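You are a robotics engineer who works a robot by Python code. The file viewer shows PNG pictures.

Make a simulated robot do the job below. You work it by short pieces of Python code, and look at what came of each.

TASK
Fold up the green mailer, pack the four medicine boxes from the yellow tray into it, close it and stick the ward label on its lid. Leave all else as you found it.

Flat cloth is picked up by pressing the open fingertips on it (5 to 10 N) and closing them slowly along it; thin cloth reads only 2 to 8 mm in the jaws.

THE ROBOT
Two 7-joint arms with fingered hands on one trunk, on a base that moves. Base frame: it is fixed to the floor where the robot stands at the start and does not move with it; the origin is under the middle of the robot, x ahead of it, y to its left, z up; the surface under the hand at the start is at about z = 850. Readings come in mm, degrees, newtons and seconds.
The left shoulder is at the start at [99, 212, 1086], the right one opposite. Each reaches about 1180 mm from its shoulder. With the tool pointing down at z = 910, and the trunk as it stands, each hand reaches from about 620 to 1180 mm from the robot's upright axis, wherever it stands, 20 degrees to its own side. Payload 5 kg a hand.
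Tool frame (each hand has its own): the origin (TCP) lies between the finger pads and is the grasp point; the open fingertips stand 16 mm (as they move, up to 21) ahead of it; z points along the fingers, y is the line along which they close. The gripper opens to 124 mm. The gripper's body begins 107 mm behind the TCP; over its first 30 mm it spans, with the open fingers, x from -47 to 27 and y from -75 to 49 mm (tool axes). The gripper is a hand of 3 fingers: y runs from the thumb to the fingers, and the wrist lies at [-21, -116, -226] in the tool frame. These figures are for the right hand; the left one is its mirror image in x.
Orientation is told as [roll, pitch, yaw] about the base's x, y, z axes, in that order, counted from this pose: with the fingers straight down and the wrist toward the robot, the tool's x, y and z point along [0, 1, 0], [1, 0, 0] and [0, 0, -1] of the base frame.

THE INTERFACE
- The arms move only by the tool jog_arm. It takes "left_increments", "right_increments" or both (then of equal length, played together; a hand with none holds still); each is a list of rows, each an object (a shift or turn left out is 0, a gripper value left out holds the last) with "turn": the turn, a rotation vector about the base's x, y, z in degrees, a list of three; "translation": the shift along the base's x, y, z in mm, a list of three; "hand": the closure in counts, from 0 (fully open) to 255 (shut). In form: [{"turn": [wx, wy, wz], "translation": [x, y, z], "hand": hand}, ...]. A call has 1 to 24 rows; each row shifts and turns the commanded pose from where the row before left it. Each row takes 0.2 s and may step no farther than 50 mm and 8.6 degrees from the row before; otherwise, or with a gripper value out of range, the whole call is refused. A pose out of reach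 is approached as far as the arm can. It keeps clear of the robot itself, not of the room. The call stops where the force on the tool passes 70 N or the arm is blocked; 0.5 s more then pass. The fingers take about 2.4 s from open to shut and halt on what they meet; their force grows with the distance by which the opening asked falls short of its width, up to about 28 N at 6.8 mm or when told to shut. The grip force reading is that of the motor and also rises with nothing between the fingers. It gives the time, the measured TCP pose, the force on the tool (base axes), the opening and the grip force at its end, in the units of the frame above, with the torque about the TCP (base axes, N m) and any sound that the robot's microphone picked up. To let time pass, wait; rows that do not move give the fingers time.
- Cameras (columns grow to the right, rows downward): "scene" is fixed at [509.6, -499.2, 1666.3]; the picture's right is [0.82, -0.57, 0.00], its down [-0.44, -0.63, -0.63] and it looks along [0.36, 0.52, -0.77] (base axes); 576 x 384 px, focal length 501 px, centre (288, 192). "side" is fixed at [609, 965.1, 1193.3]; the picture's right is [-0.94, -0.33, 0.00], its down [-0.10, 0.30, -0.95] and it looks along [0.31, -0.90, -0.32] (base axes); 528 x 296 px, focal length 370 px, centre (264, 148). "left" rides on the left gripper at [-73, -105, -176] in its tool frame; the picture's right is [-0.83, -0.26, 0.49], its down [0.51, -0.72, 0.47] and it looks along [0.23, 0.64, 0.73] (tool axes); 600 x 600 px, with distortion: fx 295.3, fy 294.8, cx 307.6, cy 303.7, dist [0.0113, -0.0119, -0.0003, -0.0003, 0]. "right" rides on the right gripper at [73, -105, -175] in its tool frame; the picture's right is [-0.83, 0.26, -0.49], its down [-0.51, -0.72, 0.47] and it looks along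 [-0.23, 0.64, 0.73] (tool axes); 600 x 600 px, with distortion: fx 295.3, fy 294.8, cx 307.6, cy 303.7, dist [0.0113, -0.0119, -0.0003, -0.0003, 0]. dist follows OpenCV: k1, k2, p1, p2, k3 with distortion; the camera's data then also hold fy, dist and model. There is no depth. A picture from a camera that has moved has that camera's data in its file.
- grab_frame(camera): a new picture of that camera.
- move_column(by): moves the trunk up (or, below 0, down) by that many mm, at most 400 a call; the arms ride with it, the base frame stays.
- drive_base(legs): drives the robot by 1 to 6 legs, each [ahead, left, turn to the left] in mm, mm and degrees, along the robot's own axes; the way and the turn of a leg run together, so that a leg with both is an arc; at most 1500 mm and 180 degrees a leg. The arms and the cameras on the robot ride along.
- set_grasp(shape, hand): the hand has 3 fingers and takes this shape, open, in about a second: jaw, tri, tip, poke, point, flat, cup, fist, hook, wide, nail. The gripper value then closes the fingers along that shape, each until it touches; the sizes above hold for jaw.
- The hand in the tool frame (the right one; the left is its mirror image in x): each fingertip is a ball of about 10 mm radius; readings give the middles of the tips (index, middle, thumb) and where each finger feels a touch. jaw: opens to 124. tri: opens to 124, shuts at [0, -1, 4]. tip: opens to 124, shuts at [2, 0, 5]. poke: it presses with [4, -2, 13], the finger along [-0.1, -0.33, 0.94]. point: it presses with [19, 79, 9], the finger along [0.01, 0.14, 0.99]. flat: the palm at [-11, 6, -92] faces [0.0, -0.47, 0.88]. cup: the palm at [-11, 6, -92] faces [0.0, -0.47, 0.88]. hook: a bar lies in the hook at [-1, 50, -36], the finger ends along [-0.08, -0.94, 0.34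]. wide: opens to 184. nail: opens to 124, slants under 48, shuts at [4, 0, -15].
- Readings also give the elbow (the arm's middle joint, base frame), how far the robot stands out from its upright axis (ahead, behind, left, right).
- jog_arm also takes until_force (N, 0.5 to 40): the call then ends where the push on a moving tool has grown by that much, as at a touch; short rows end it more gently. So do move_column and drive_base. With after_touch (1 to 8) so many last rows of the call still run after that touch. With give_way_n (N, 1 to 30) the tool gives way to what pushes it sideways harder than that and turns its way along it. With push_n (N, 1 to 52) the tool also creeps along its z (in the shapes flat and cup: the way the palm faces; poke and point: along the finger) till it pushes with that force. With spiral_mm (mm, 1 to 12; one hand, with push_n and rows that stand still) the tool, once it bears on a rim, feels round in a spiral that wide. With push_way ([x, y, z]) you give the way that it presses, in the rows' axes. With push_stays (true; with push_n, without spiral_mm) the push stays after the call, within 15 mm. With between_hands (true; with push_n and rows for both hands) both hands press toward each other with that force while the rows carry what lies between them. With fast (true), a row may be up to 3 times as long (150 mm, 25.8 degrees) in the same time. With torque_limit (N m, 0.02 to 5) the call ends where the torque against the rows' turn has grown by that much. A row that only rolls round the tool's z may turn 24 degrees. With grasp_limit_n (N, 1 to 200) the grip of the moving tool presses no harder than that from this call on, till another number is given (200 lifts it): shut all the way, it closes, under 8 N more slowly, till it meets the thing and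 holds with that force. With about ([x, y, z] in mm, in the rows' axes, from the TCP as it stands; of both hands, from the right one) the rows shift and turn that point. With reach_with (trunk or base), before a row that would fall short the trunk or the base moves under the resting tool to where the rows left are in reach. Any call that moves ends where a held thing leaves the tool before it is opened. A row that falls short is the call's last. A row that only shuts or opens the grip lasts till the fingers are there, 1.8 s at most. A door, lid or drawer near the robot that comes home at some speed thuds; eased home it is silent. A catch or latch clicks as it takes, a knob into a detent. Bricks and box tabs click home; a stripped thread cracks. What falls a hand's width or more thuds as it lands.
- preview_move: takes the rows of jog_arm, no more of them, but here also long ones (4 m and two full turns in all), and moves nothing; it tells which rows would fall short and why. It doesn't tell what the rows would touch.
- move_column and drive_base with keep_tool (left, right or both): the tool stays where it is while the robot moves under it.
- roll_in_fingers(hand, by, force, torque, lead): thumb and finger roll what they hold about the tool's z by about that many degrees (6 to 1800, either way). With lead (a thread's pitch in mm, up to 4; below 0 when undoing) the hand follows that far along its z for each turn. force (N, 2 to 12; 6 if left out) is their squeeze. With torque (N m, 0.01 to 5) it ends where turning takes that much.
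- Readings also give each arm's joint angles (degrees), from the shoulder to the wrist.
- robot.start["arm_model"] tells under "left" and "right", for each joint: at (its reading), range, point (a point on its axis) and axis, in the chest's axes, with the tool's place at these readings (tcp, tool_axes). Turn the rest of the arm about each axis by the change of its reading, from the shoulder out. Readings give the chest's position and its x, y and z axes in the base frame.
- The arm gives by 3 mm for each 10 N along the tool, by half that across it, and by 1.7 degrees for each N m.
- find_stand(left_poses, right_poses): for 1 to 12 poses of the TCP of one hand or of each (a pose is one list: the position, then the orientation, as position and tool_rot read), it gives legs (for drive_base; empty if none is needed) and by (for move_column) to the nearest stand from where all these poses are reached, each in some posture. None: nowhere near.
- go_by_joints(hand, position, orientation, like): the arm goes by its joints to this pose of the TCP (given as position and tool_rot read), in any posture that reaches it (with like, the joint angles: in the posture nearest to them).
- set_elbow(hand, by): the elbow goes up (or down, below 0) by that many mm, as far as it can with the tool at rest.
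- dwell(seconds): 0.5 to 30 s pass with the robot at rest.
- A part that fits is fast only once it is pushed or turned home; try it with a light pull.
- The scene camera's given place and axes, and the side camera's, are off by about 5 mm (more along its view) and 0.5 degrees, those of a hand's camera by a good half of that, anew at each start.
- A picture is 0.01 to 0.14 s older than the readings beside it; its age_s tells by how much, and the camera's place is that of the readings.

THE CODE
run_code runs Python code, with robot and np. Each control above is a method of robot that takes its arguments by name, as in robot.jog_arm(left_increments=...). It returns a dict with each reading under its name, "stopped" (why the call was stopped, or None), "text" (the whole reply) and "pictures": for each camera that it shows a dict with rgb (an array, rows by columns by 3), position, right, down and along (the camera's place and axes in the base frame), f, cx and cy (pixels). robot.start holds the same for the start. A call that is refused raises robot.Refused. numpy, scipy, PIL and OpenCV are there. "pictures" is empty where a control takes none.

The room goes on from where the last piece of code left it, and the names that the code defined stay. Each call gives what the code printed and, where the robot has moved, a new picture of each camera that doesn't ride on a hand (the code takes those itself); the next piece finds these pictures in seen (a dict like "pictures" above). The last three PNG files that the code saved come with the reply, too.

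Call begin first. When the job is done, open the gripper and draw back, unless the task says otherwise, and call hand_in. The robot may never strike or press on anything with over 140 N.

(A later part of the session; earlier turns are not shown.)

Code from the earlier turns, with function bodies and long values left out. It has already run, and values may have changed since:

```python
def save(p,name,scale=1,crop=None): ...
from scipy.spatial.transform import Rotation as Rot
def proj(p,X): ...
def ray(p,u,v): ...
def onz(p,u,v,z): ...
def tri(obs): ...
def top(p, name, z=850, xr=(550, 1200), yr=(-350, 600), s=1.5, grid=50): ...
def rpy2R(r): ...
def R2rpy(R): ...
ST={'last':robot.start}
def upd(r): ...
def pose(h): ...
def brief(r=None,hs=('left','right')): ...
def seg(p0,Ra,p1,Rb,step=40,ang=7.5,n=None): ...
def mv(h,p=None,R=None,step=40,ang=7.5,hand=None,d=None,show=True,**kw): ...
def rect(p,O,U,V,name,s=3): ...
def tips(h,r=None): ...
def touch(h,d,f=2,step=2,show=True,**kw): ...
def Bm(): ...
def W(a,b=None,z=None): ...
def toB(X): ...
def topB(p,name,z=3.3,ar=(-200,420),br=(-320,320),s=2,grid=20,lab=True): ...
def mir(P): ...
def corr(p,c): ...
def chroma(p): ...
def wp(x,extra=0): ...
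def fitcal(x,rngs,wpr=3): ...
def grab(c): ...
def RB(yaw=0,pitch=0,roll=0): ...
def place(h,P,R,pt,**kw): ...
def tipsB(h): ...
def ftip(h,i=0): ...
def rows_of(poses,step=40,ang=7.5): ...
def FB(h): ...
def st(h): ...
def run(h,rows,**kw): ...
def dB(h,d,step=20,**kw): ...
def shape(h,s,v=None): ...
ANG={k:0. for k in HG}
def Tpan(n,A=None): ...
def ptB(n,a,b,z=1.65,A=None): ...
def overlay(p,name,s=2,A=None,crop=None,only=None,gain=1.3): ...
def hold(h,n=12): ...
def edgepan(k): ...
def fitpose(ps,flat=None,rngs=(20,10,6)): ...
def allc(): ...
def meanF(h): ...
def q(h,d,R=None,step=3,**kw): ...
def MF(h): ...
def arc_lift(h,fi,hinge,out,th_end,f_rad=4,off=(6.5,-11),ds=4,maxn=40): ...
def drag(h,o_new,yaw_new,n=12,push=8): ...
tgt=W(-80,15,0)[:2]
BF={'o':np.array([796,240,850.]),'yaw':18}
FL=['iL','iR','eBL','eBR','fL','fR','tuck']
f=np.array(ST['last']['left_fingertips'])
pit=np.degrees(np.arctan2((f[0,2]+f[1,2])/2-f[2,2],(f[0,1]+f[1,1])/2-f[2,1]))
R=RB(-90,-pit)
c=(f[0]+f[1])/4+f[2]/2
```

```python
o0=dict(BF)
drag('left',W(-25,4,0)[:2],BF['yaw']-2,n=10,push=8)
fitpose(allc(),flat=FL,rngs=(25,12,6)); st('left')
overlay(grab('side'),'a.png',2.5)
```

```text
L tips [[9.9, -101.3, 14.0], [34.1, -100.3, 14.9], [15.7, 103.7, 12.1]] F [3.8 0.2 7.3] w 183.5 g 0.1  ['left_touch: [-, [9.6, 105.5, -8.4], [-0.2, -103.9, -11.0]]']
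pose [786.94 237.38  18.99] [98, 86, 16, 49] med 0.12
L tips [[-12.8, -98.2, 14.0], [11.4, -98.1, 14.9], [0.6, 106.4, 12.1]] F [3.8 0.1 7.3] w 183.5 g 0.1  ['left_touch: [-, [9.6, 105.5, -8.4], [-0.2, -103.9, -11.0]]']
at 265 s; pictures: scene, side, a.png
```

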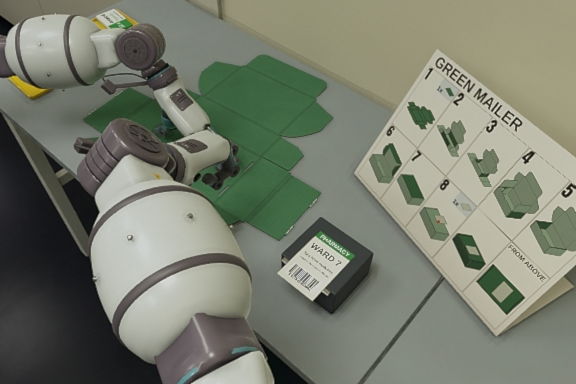

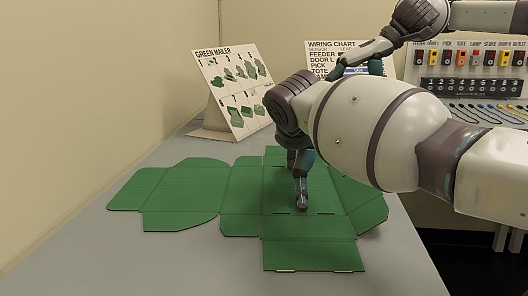

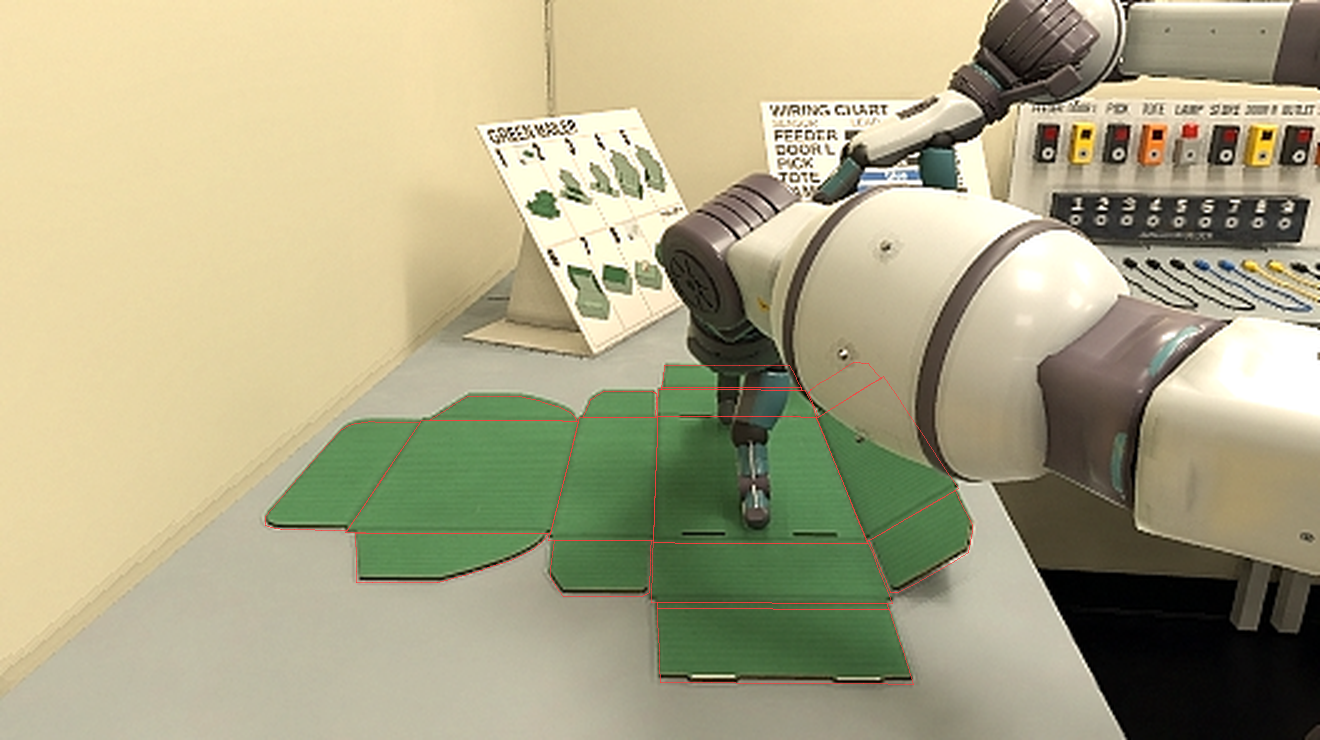

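```python
dB('left',[0,0,16])
BFold=dict(BF)
BF['yaw']=14.0
R=RB(-88.5,-0.3)
place('left',[-50,0,27],R,c,step=15)
st('left')
dB('left',[-45,5,0],step=6)
BF=dict(BFold); fitpose(allc(),flat=FL,rngs=(25,12,6)); st('left')
overlay(grab('side'),'a.png',2.5)
```

```text
L tips [[-14.9, -97.4, 25.4], [8.4, -96.8, 23.2], [-0.4, 105.8, 23.8]] F [0.3 0.5 0.1] w 182.0 g 0.0  []
L p [738.1 222.7 857.5] rot [  0.1  -0.5 -74.3] F [ 0.6  0.5 -0.1] w 183.0 g 0.1 wide
  t 267.0 stopped: None ["left joints allow a turn about the tool's z of: [150.0, -190.0]"]
L tips [[-56.1, -104.4, 27.3], [-32.2, -103.2, 26.4], [-53.7, 100.7, 26.3]] F [ 0.7  0.3 -0.1] w 183.0 g 0.1  []
L tips [[-100.1, -98.1, 27.2], [-76.1, -97.9, 26.4], [-97.7, 105.9, 25.9]] F [-0.   0.7  1. ] w 183.5 g 0.0  ['left_touch: [[-12.2, 108.2, -12.5], -, -]']
pose [780.59 236.12  18.04] [100, 92, 6, 55] med 0.12
L tips [[-100.4, -91.6, 27.2], [-76.4, -93.1, 26.4], [-83.5, 111.8, 25.9]] F [0.  0.7 1. ] w 183.5 g 0.0  ['left_touch: [[-12.2, 108.2, -12.5], -, -]']
at 269 s; pictures: scene, side, a.png
```

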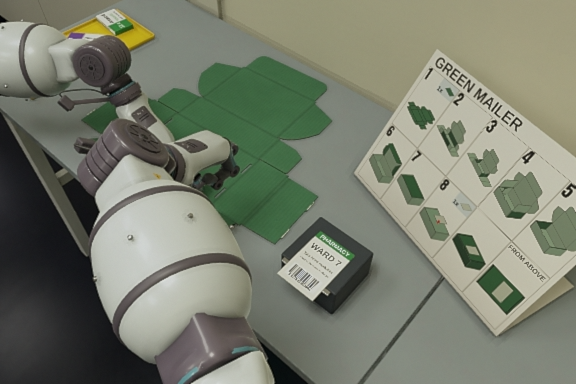

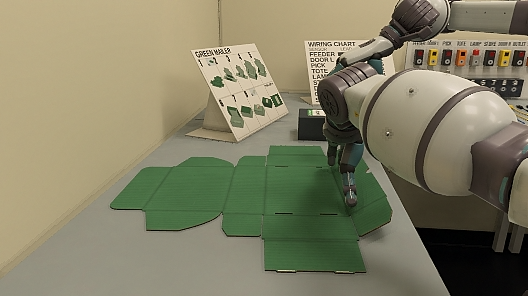

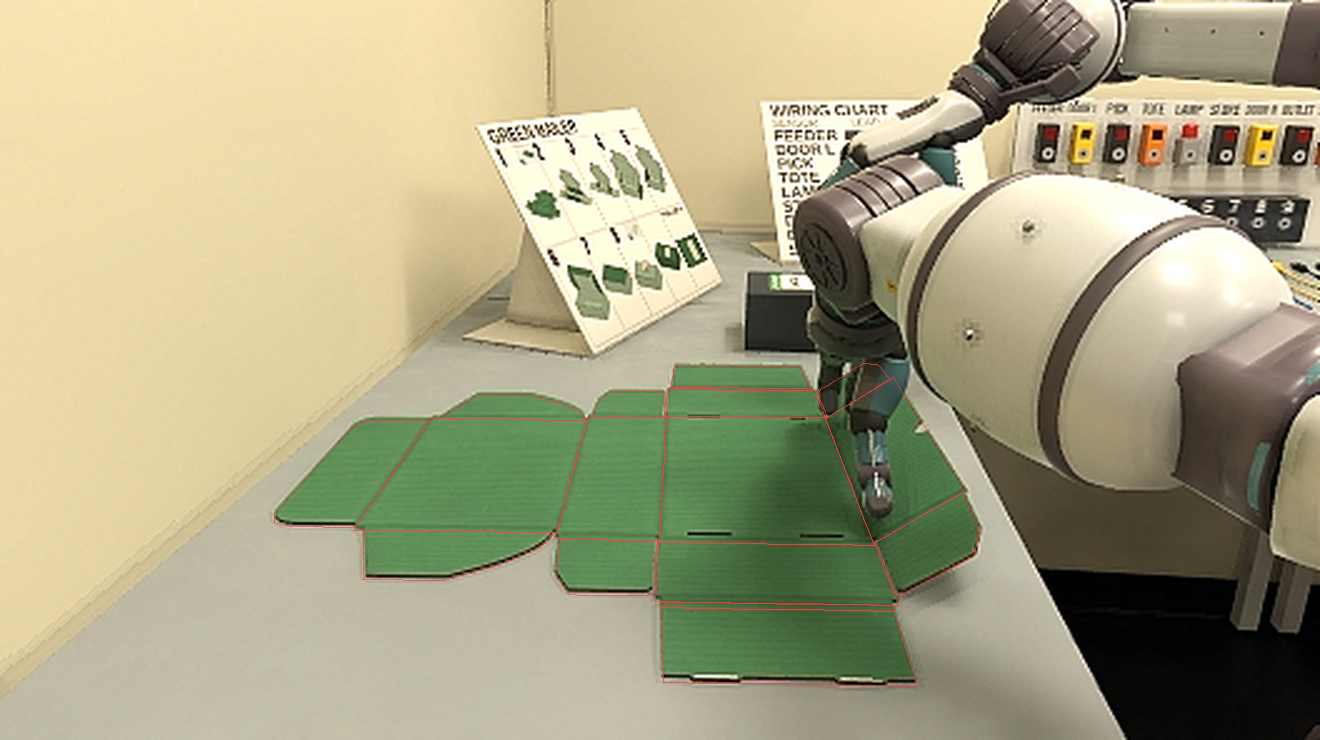

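```python
yw=BF['yaw']; BF['yaw']=14.0
dB('left',[-65,8,0],step=4)
BF['o']=W(-58,8,0); BF['yaw']=14.5
fitpose(allc(),flat=FL,rngs=(25,12,6)); st('left')
overlay(grab('scene'),'a.png',2.5)
```

```text
L tips [[-158.5, -91.4, 26.3], [-134.1, -90.1, 25.3], [-155.7, 113.7, 25.2]] F [-0.1 -0.2  0.5] w 183.6 g 0.0  ['left_touch: [[-13.3, 105.9, -12.2], -, [-5.2, -102.4, -11.6]]']
pose [727.98 224.    14.87] [102, 92, 6, 63] med 0.12
L tips [[-105.9, -90.7, 26.3], [-81.5, -89.9, 25.3], [-100.0, 114.3, 25.2]] F [-0.1 -0.2  0.5] w 183.6 g 0.0  ['left_touch: [[-13.3, 105.9, -12.2], -, [-5.2, -102.4, -11.6]]']
at 273 s; pictures: scene, side, a.png
```

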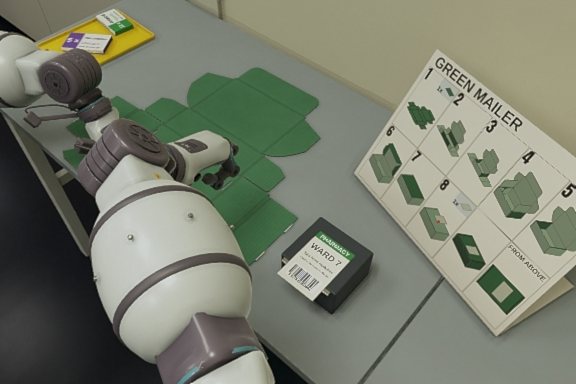

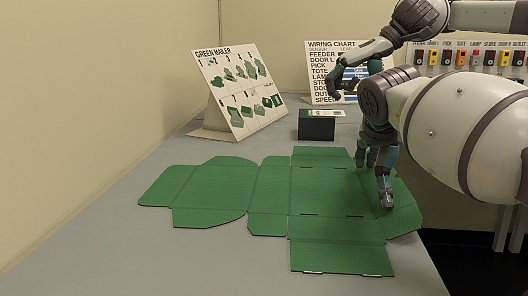

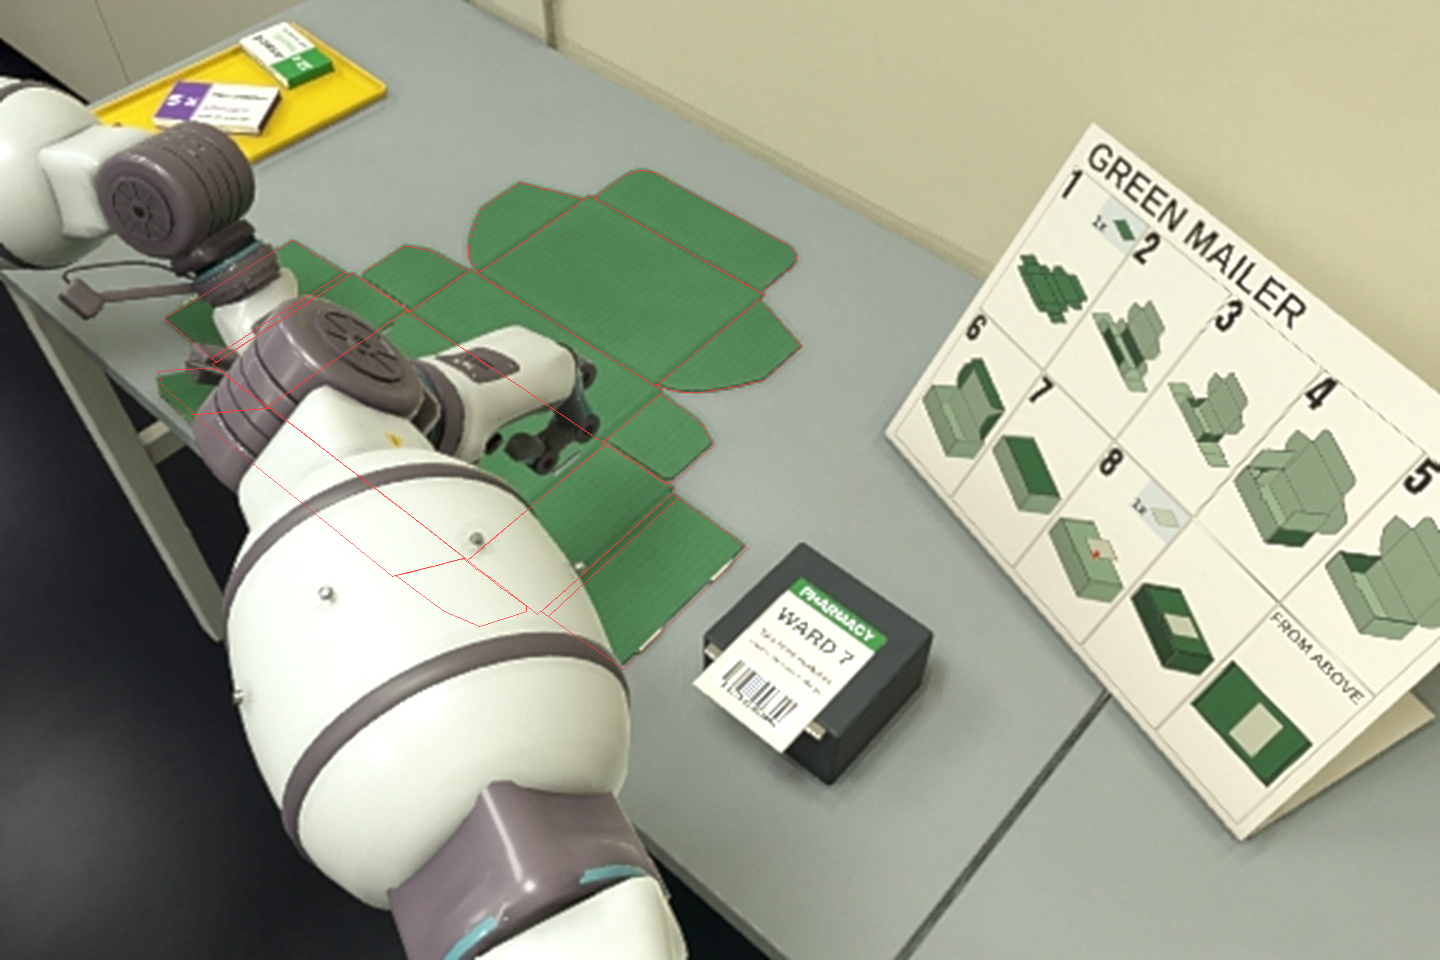

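```python
cW=c.copy()
dB('left',[30,0,40])
R=RB(-90,-0.3); place('left',[212,15,60],R,cW); place('left',[212,15,24],R,cW)
dB('left',[0,0,-18],step=1.5,until_force=4)
hold('left',22)
print(ST['last']['left_elbow'])
Rr=RB(15,7); tp=W([402,-60,60])-Rr@ftip('right',0)
p0,R0_=pose('right'); mid=W([330,-130,130])
print(robot.preview_move(right_increments=seg(p0,R0_,mid,Rr,n=3)+seg(mid,Rr,tp,Rr,n=3)+seg(tp,Rr,tp-[0,0,48],Rr,n=1))['text'])
```

```text
L tips [[-75.1, -91.0, 67.9], [-50.4, -89.8, 66.9], [-68.7, 115.2, 66.2]] F [-0.7  1.1  0.6] w 183.5 g 0.0  []
L p [925.3 291.  890.2] rot [  0.3  -0.3 -75.5] F [ 0.5 -0.5  0.7] w 183.5 g 0.0 wide
  t 275.7 stopped: None ["left joints allow a turn about the tool's z of: [20.0, -200.0]"]
L p [928.6 292.4 854.1] rot [ -0.4  -0.1 -74.8] F [-0.1  0.  -0.6] w 183.5 g 0.1 wide
  t 276.6 stopped: None ["left joints allow a turn about the tool's z of: [20.0, -190.0]"]
L tips [[203.7, -88.9, 14.3], [228.2, -88.4, 14.5], [211.1, 116.4, 13.9]] F [1.4 0.1 0.7] w 183.4 g 0.1 STOP stopped in row 10 (left hand): the force on the tool changed by as muc ['left_touch: [-, [15.3, 106.5, -8.3], [-0.4, -102.6, -9.2]]']
L tips [[204.8, -87.1, 12.5], [229.2, -86.7, 12.3], [212.5, 119.4, 9.9]] F [-0.3  3.4 22.3] w 183.9 g 0.1  ['left_touch: [-, [12.3, 107.1, -8.8], [-0.3, -104.3, -12.7]]']
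[481.2, 461.5, 1073.6]
right hand would fall short: row 6, 7 (row 6: the arm is stretched; short by 23.0 mm and 0.0 degrees; the last pose is in reach with the trunk moved by -100.0 mm; with reach_with the robot looks for a place from which the rows are in reach)
right fingertips at the last pose, as now bent (base frame): [[1135.0, 268.0, 862.0], [1114.0, 238.0, 910.0], [1074.0, 233.0, 872.0]]
at 281 s; pictures: scene, side
```

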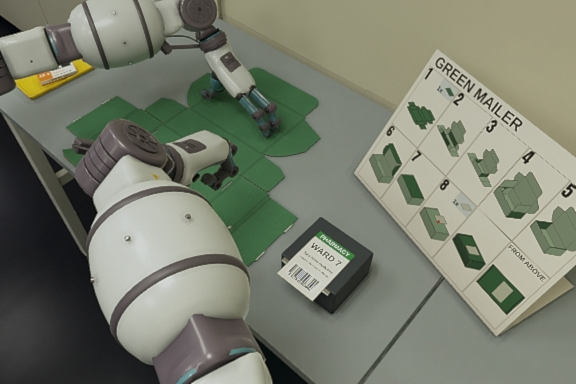

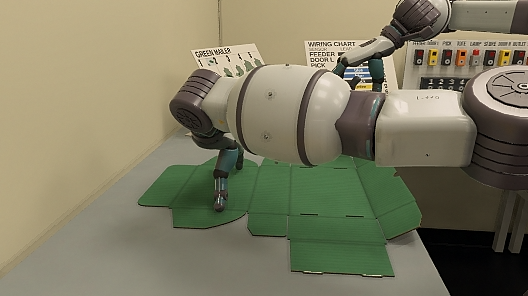

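```python
dB('left',[-100,0,60])
r=upd(robot.drive_base(legs=[[100,0,0]])); brief(r); print(r['robot x, y, heading'])
R=RB(-90,-0.3); place('left',[212,15,40],R,cW); place('left',[212,15,22],R,cW)
dB('left',[0,0,-18],step=1.5,until_force=4)
hold('left',22)
Rr=RB(15,7); tp=W([402,-60,60])-Rr@ftip('right',0)
p0,R0_=pose('right'); mid=W([330,-150,130])
pv=robot.preview_move(right_increments=seg(p0,R0_,mid,Rr,n=3)+seg(mid,Rr,tp,Rr,n=3)+seg(tp,Rr,tp-[0,0,48],Rr,n=1))['text']; print(pv)
if pv.startswith('every'):
    mv('right',mid,Rr); mv('right',tp,Rr,step=20); st('right')
    overlay(grab('right'),'b.png',2,only=['tuck','lid'])
```

```text
L tips [[104.5, -89.0, 56.9], [128.8, -87.9, 54.7], [111.4, 116.4, 56.4]] F [ 0.3  0.6 -0.7] w 183.1 g 0.2  []
L p [926.9 290.2 889.1] rot [ -0.3  -0.1 -74.8] F [ 0.8 -0.3  0.8] w 183.1 g 0.0 wide
R p [811.6  31.7 999.6] rot [ 0.1 -7.2 16.8] F [-1.2 -0.5 -0.4] w 50.5 g 0.1 nail
  t 284.4 stopped: None []
[129.9, 69.5, 14.9]
L p [927.9 293.7 871.1] rot [  0.1  -0.6 -75.3] F [-0.8 -0.1 -0.1] w 183.1 g 0.0 wide
  t 285.0 stopped: None ["left joints allow a turn about the tool's z of: [120.0, -210.0]"]
L p [928.4 289.7 852.6] rot [ -0.4  -0.1 -74.9] F [-0.6  0.   0.6] w 183.1 g 0.0 wide
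  t 285.7 stopped: None ["left joints allow a turn about the tool's z of: [120.0, -210.0]"]
L tips [[201.8, -89.8, 15.2], [226.8, -89.0, 15.2], [209.9, 116.0, 15.1]] F [ 0.3 -0.4  1.8] w 183.7 g 0.0 STOP stopped in row 8 (left hand): the force on the tool changed by as much ['left_touch: [-, [14.2, 107.4, -8.1], [0.4, -103.2, -8.9]]']
L tips [[203.0, -90.3, 12.8], [227.9, -90.9, 12.5], [210.7, 116.0, 11.4]] F [ 1.5  4.1 22.3] w 183.9 g 0.1  ['left_touch: [-, [11.7, 107.9, -8.7], [-0.6, -103.7, -12.5]]']
every row is in reach
right fingertips at the last pose, as now bent (base frame): [[1134.0, 269.0, 861.0], [1113.0, 238.0, 910.0], [1073.0, 234.0, 872.0]]
R p [1088.2  161.9  978.6] rot [-0.1  6.9 29.9] F [-0.6 -0.9 -0.2] w 50.5 g 0.1 nail
  t 292.7 stopped: None ["right joints allow a turn about the tool's z of: [110.0, -70.0]"]
R p [1101.2  249.6  902.2] rot [-0.1  7.  29.9] F [0.7 0.5 1. ] w 50.5 g 0.2 nail
  t 294.4 stopped: None ["right joints allow a turn about the tool's z of: [90.0, -50.0]"]
R tips [[400.6, -58.9, 60.1], [373.3, -82.9, 108.4], [333.3, -76.6, 70.8]] F [0.8 0.3 1. ] w 50.5 g 0.2  ['left_touch: [-, [11.2, 106.5, -8.5], [0.1, -103.5, -12.0]]']
at 294 s; pictures: scene, side, b.png
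```

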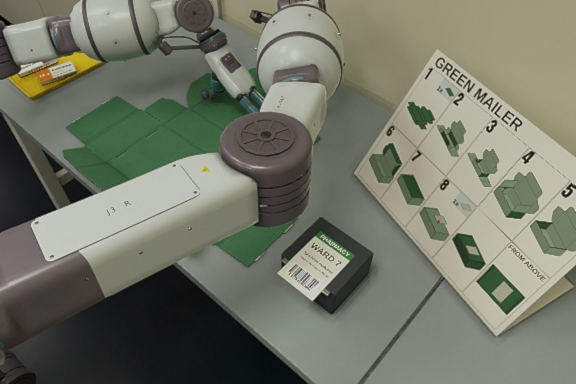

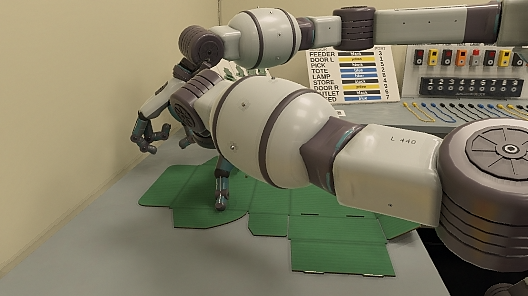

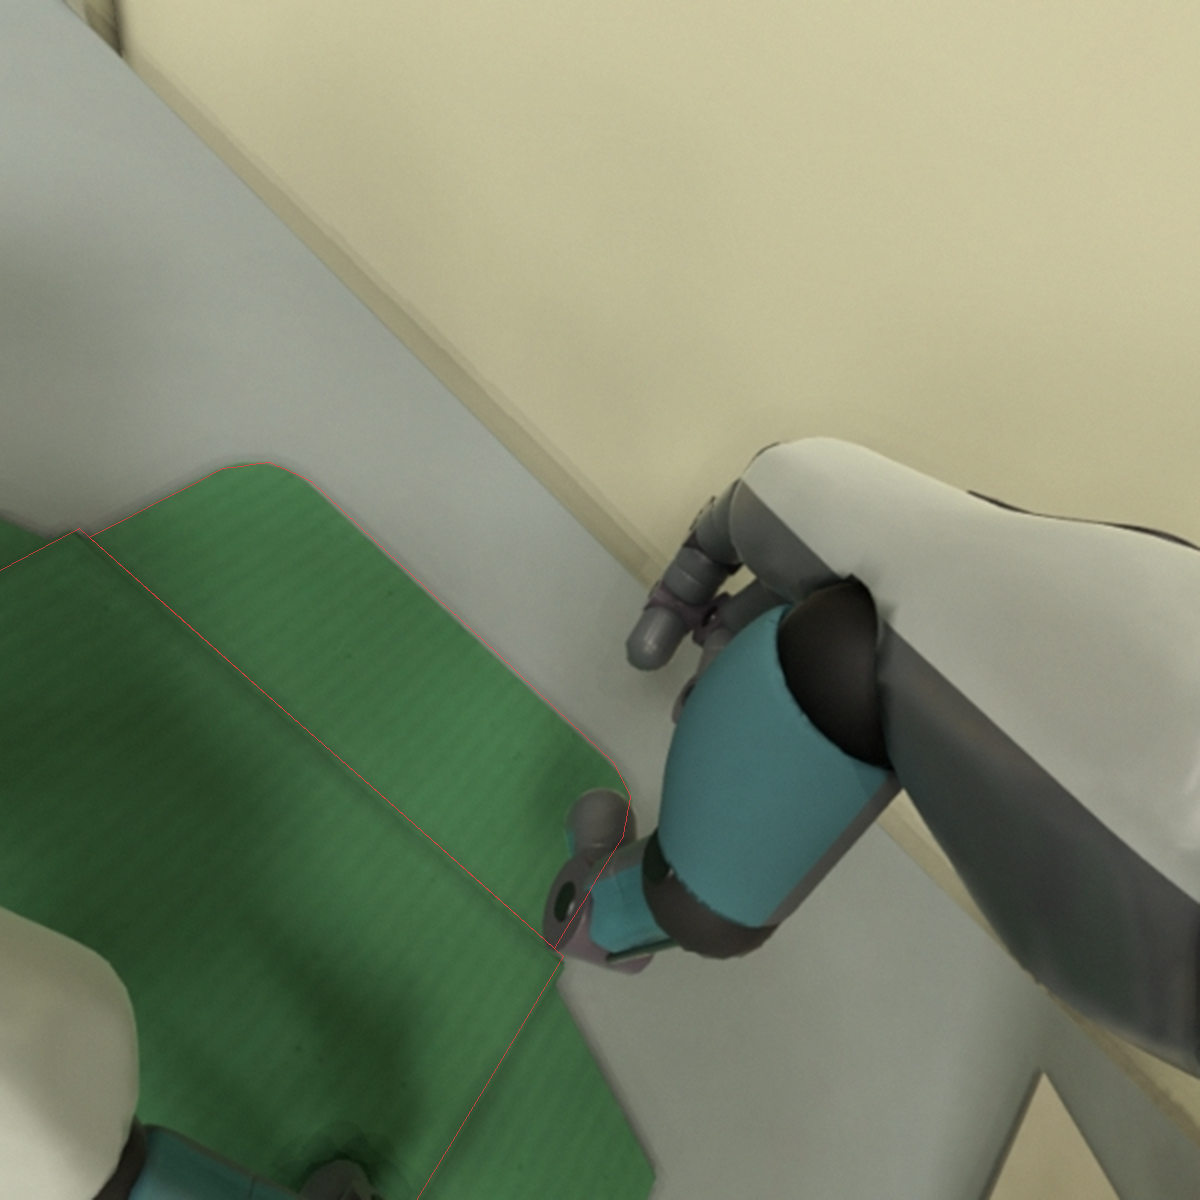

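```python
dB('right',[0,0,-36],step=10,until_force=3)
dB('right',[0,0,-18],step=1,until_force=2.5)
q('right',[0,0,-0.8]); print(tipsB('right')[0],np.round(MF('right'),1),ST['last'].get('right_touch'))
for i in range(12):
    q('right',[-2,0,0]); print(tipsB('right')[0],np.round(MF('right'),1),ST['last'].get('right_touch'))
    if MF('right')[0]>6.5: break
ok=arc_lift('right',0,[314,0,1.65],[1,0,0],22,ds=3,f_rad=7,off=(5,-11))
overlay(grab('right'),'b.png',2,only=['tuck','lid'])
```

```text
R tips [[402.1, -59.6, 24.6], [374.8, -83.7, 72.8], [334.8, -77.5, 35.2]] F [-0.3 -0.4 -0.4] w 50.5 g 0.0  ['left_touch: [-, [12.2, 107.2, -8.2], [0.2, -102.9, -12.5]]']
R tips [[401.1, -58.2, 9.8], [373.0, -82.8, 57.4], [333.0, -76.6, 19.8]] F [-0.4 -0.4  0.4] w 50.7 g 0.1 STOP stopped in row 18 (right hand): the force on the tool changed by as mu ['left_touch: [-, [12.3, 107.2, -8.2], [-0.2, -103.8, -11.7]]', 'right_touch: [[6.8, 31.2, -1.1], -, -]']
[401.  -58.3   9.7] [0.3 0.  1.6] [[6.9, 32.3, -2.9], None, None]
[400.5 -58.1  10.5] [ 0.3 -0.   1.9] [[6.7, 31.4, -0.8], None, None]
[396.9 -58.5  10.7] [0.1 0.3 2.7] [[6.9, 31.2, -1.1], None, None]
[398.4 -57.5   9.3] [0.7 0.5 2. ] [[7.0, 32.3, -1.9], None, None]
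[392.5 -59.    9.6] [0.7 0.  2.8] [[6.3, 31.5, -0.8], None, None]
[391.3 -58.4  10.2] [0.4 0.3 1.8] [[7.0, 31.0, -1.4], None, None]
[389.7 -60.2  10.8] [ 0.5 -0.1  2.4] [[6.8, 32.2, -1.0], None, None]
[387.4 -59.9  11.2] [0.3 0.2 2. ] [[6.9, 31.3, -2.5], None, None]
[387.8 -60.3  10.5] [ 3.3 -1.1  4.1] [[7.0, 33.3, -1.5], None, None]
[388.2 -59.9  10. ] [ 5.9 -1.2  3.7] [[6.1, 33.0, -2.1], None, None]
[388.  -60.1   9.4] [ 9.9 -0.8  3.2] [[7.0, 33.0, -1.8], None, None]
th -2.7 r 69.1 fr 9.7 ft 3.6 [[7.0, 33.0, -1.8], None, None]
th -1.3 r 67.1 fr 11.0 ft -0.2 [[6.9, 32.3, -2.5], None, None]
th 1.4 r 67.9 fr 9.8 ft -1.0 [[6.0, 31.0, -1.9], None, None]
th 3.7 r 67.7 fr 8.1 ft -1.4 [[6.9, 30.2, -2.1], None, None]
th 6.8 r 66.6 fr 6.2 ft -1.9 [[7.1, 31.1, -1.4], None, None]
th 7.2 r 67.6 fr 5.1 ft -2.3 [[7.0, 31.6, -2.2], None, None]
th 9.8 r 66.3 fr 5.8 ft -2.3 [[6.2, 32.5, -2.1], None, None]
th 16.2 r 64.5 fr -0.3 ft -0.1 None
lost
at 322 s; pictures: scene, side, b.png
```

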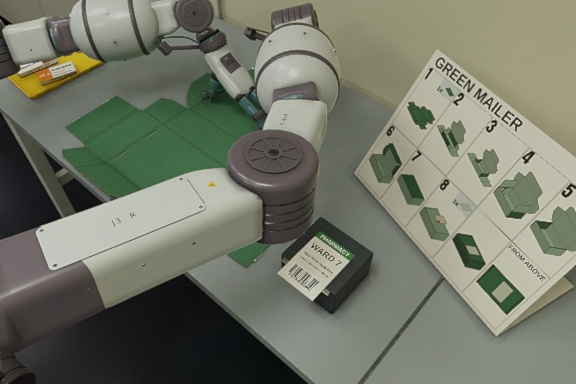

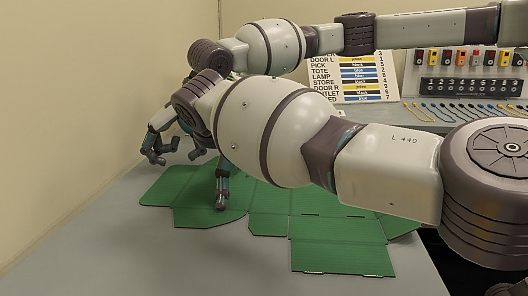

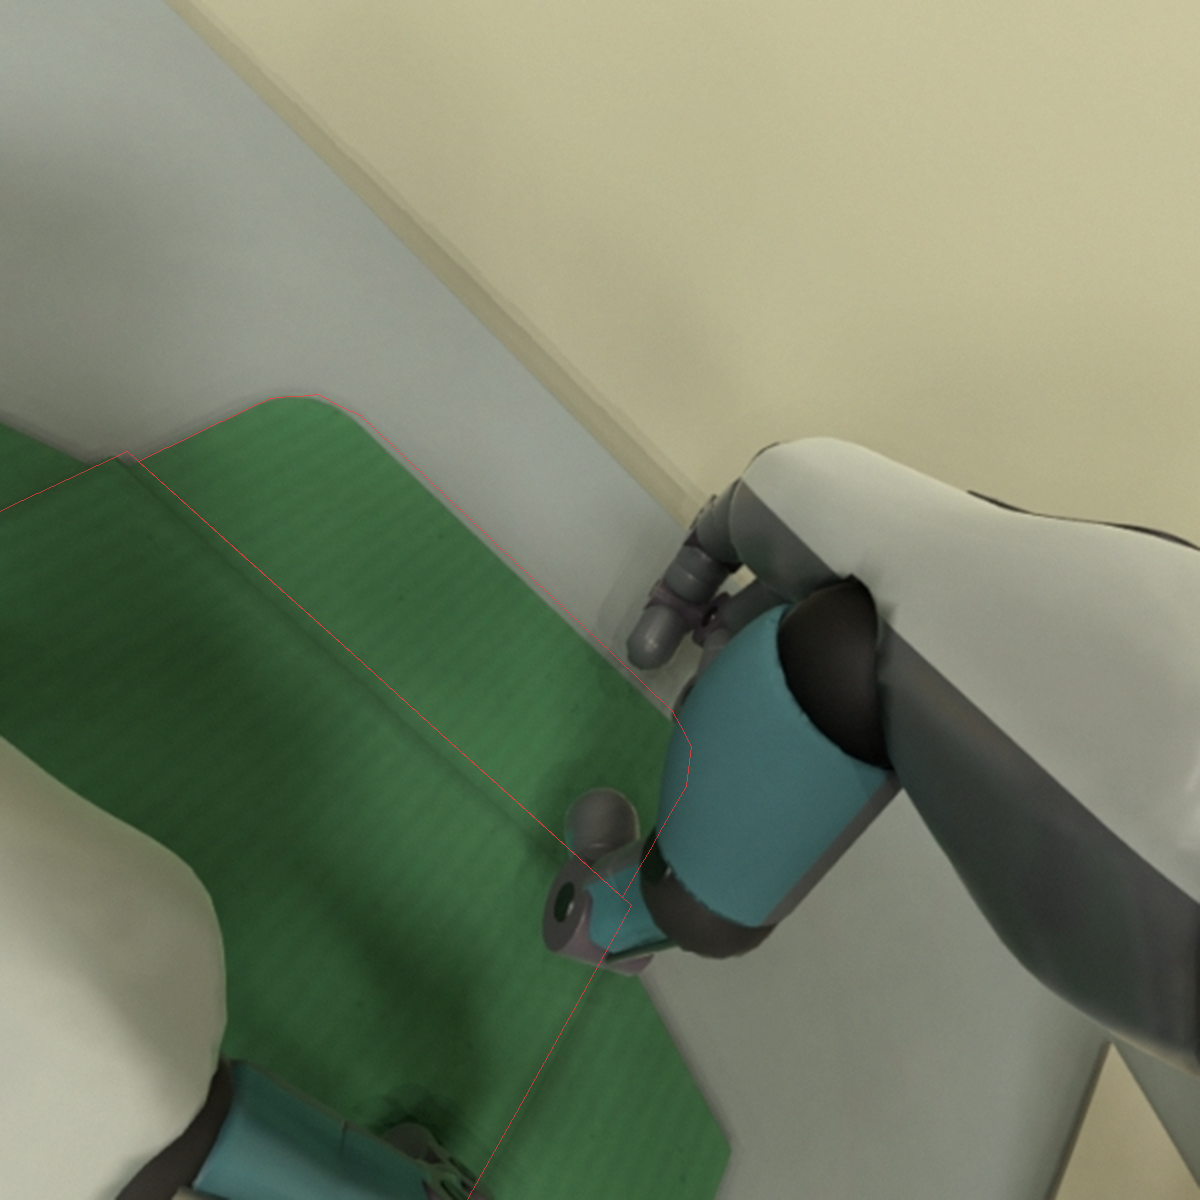

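```python
dB('right',[16,0,5])
hold('left',30)
fitpose(allc(),flat=FL,rngs=(10,6))
def nail_engage(h,fi,P,R,out,f=9,maxn=12,f_down=2.5):
    out=np.array(out,float)
    place(h,[P[0],P[1],21],R,ftip(h,fi),show=False)
    dB(h,[0,0,-16],step=1,until_force=f_down)
    q(h,[0,0,-0.8])
    for i in range(maxn):
        F=MF(h)@out
        q(h,-out*(3 if F<1.5 else float(np.clip((f-F)/1.8,0.7,3))))
        F=MF(h); print(tipsB(h)[fi],np.round(F,1),ST['last'].get(h+'_touch'))
        if F@out>f-0.7: return True
    return False
def arc_go(h,fi,hinge,out,th1,off=(4,-10.5),pre=5.5,pre_end=2.5,dth=5,th_keep=30):
    out=np.array(out,float); up=np.array([0,0,1.])
    c=toB(tips(h))[fi]; n=c-out*off[0]+up*off[1]-np.array(hinge,float)
    r0=n@out; z0=n@up-1.5; P=[out*(r0-pre)+up*z0]
    for th in np.arange(dth,th1+0.1,dth):
        pr=pre if th<=th_keep else pre+(pre_end-pre)*min(1,(th-th_keep)/15)
        t=np.radians(th); P.append((r0-pr)*(out*np.cos(t)+up*np.sin(t))+up*(z0+1.5)*np.cos(t))
    rows=[{'translation':list(map(float,Bm()@(b-a)))} for a,b in zip(P[:-1],P[1:])]
    run(h,rows+[{}]*3)
    c=toB(tips(h))[fi]; n=c-out*off[0]+up*off[1]-np.array(hinge,float)
    th=np.arctan2(n@up,n@out); er=out*np.cos(th)+up*np.sin(th); et=-out*np.sin(th)+up*np.cos(th); F=MF(h)
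    print(f'th {np.degrees(th):.1f} r {np.hypot(n@up,n@out):.1f} fr {F@er:.1f} ft {F@et:.1f}',ST['last'].get(h+'_touch'))
    return F@et<-0.6
nail_engage('right',0,[397,-50],RB(12,7),[1,0,0],f=10.5)
arc_go('right',0,[314,0,1.65],[1,0,0],55,pre=6.5,pre_end=4)
overlay(grab('right'),'b.png',2,only=['lid'])
```

```text
R tips [[398.9, -56.4, 34.8], [371.2, -80.7, 82.9], [331.0, -74.2, 45.6]] F [-0.4  0.   0. ] w 50.6 g 0.2  ['left_touch: [-, [10.9, 107.1, -7.4], [-0.2, -102.5, -11.3]]']
L tips [[200.3, -91.1, 12.7], [224.6, -90.9, 13.3], [209.7, 113.9, 10.0]] F [-3.7  4.  32.4] w 183.8 g 0.0  ['left_touch: [-, [11.1, 107.2, -8.8], [0.1, -102.4, -11.6]]']
pose [724.56 223.58  14.41] [33, 69, 37, 33] med 0.4
R tips [[400.5, -51.4, 10.1], [369.9, -74.3, 57.7], [330.3, -65.8, 20.2]] F [-0.8 -0.5  1.9] w 50.3 g 0.1 STOP stopped in row 15 (right hand): the force on the tool changed by as mu ['left_touch: [-, [10.5, 105.7, -8.3], [0.7, -102.4, -12.4]]', 'right_touch: [[8.5, 30.7, -2.2], -, -]']
[396.4 -52.1  11.2] [0.5 0.4 1.4] None
[393.1 -50.2  10.4] [0.3 0.5 1.5] [[7.5, 30.8, -1.0], None, None]
[390.1 -49.8  10.4] [0.6 0.9 2.3] [[6.3, 31.6, -1.9], None, None]
[390.2 -53.1  11. ] [ 4.5 -0.1  3. ] [[6.4, 33.2, -1.7], None, None]
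[389.6 -51.3  12. ] [11.3  1.1  4. ] [[7.2, 33.5, -1.8], None, None]
th 53.1 r 66.8 fr 7.2 ft -2.7 [[4.1, 30.5, -3.8], None, None]
at 340 s; pictures: scene, side, b.png
```

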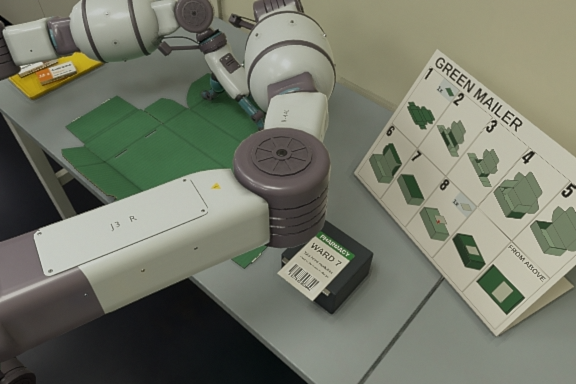

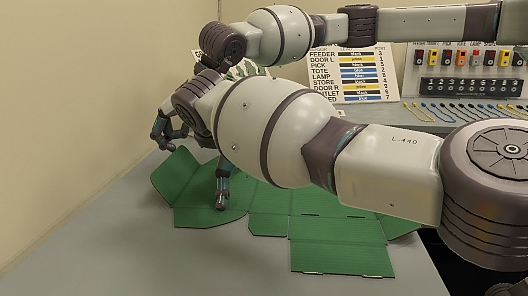

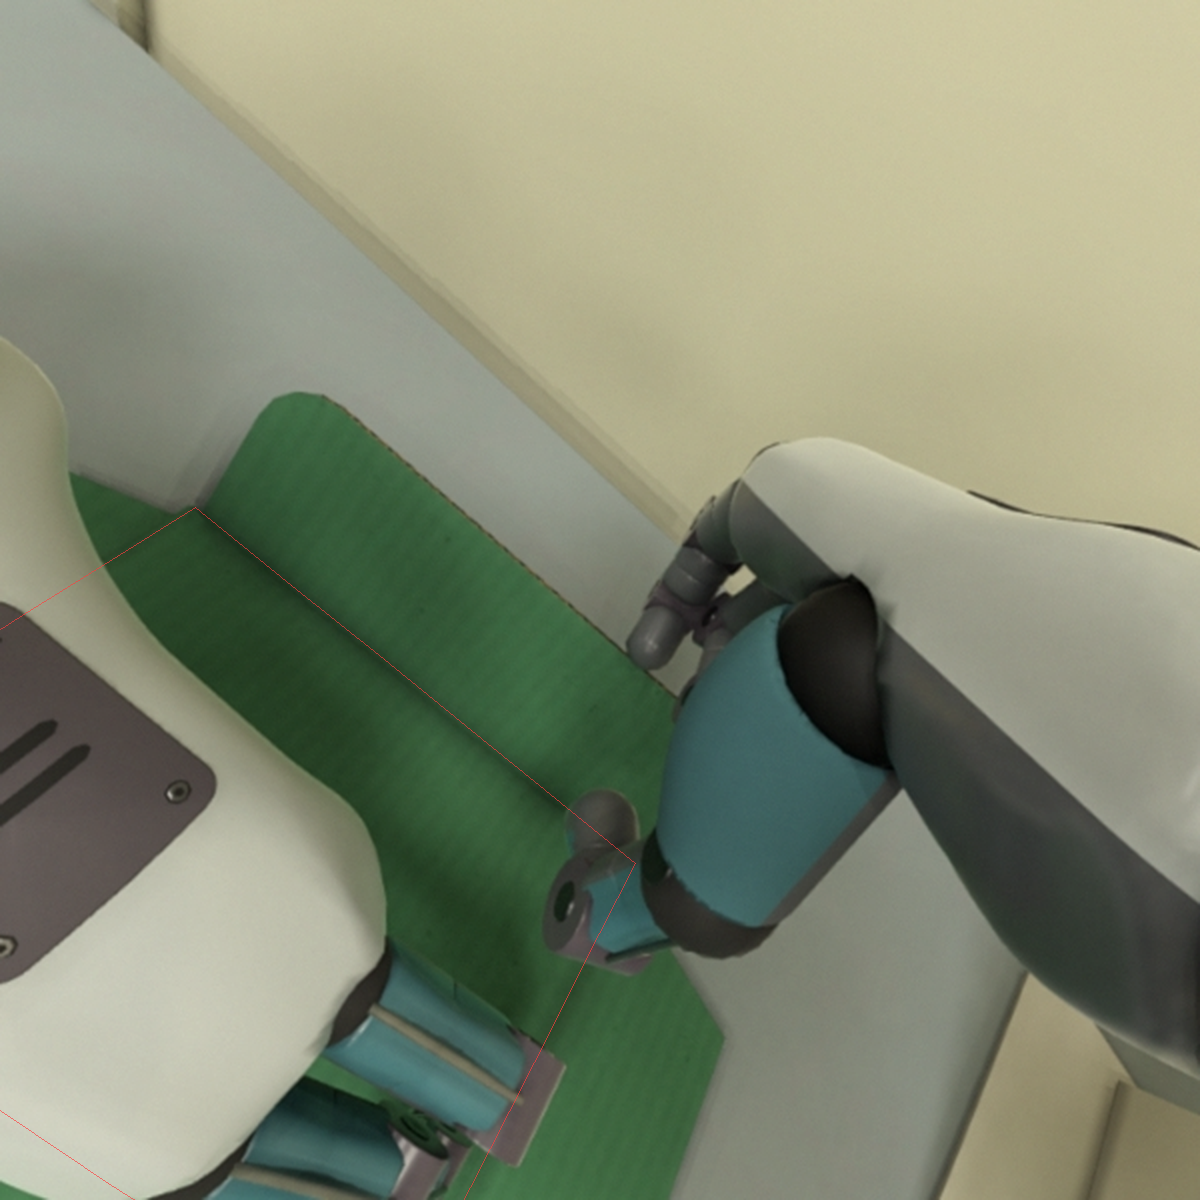

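```python
dB('right',[14,0,20],step=6)
dB('right',[10,-50,50])
dB('left',[0,0,60])
ANG['tuck']=33
R=RB(-90,-0.3); place('left',[-15,170,70],R,cW)
fitpose(allc(),flat=['iL','iR','eBL','eBR','fL','fR'],rngs=(12,6))
R=RB(-90,-0.3); place('left',[-15,170,24],R,cW)
dB('left',[0,0,-18],step=1.5,until_force=4)
hold('left',18)
shape('right','hook',0); print(ST['last']['right_fingertips'])
overlay(grab('side'),'a.png',3); overlay(grab('left'),'b.png',2)
```

```text
R tips [[369.8, -51.0, 87.4], [340.2, -73.2, 134.5], [300.6, -64.9, 96.9]] F [-0.6 -0.2  0.4] w 50.2 g 0.0  ['left_touch: [-, [11.4, 107.0, -7.6], [0.0, -102.8, -12.4]]']
R tips [[380.5, -101.8, 138.8], [350.9, -124.0, 185.9], [311.3, -115.7, 148.3]] F [ 0.5 -0.4  0.5] w 50.2 g 0.0  ['left_touch: [-, [10.6, 106.9, -8.9], [0.8, -103.7, -12.4]]']
L tips [[205.8, -90.7, 54.7], [230.7, -90.2, 53.8], [212.8, 114.5, 53.9]] F [-0.7 -0.6 -0.3] w 184.0 g 0.1  []
L p [664.2 383.8 899.9] rot [ -0.1  -0.1 -75.5] F [-0.7 -0.4 -0.2] w 183.6 g 0.0 wide
  t 346.6 stopped: None ["left joints allow a turn about the tool's z of: [160.0, -180.0]"]
pose [724.41 224.43  14.05] [27, 63, 52, 15] med 0.24
L p [668.7 384.6 855.8] rot [ -0.2  -0.1 -76. ] F [-0.3 -0.1 -0.6] w 183.6 g 0.0 wide
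  t 347.3 stopped: None ["left joints allow a turn about the tool's z of: [150.0, -180.0]"]
L tips [[-23.9, 67.0, 13.8], [1.1, 66.8, 12.7], [-14.4, 272.3, 13.1]] F [-0.   0.6  0.1] w 183.6 g 0.1 STOP stopped in row 10 (left hand): the force on the tool changed by as muc ['left_touch: [-, [10.3, 106.3, -7.7], [-0.7, -102.7, -10.3]]']
L tips [[-23.8, 67.2, 13.6], [0.6, 66.4, 13.4], [-13.8, 273.9, 11.3]] F [-0.1  2.8 19.2] w 183.6 g 0.1  ['left_touch: [-, [10.5, 109.0, -8.2], [0.0, -103.6, -12.4]]']
[[12.5, 42.0, -20.7], [-13.8, 46.1, -12.1], [63.1, 60.1, -51.5]]
at 355 s; pictures: scene, side, a.png, b.png
```

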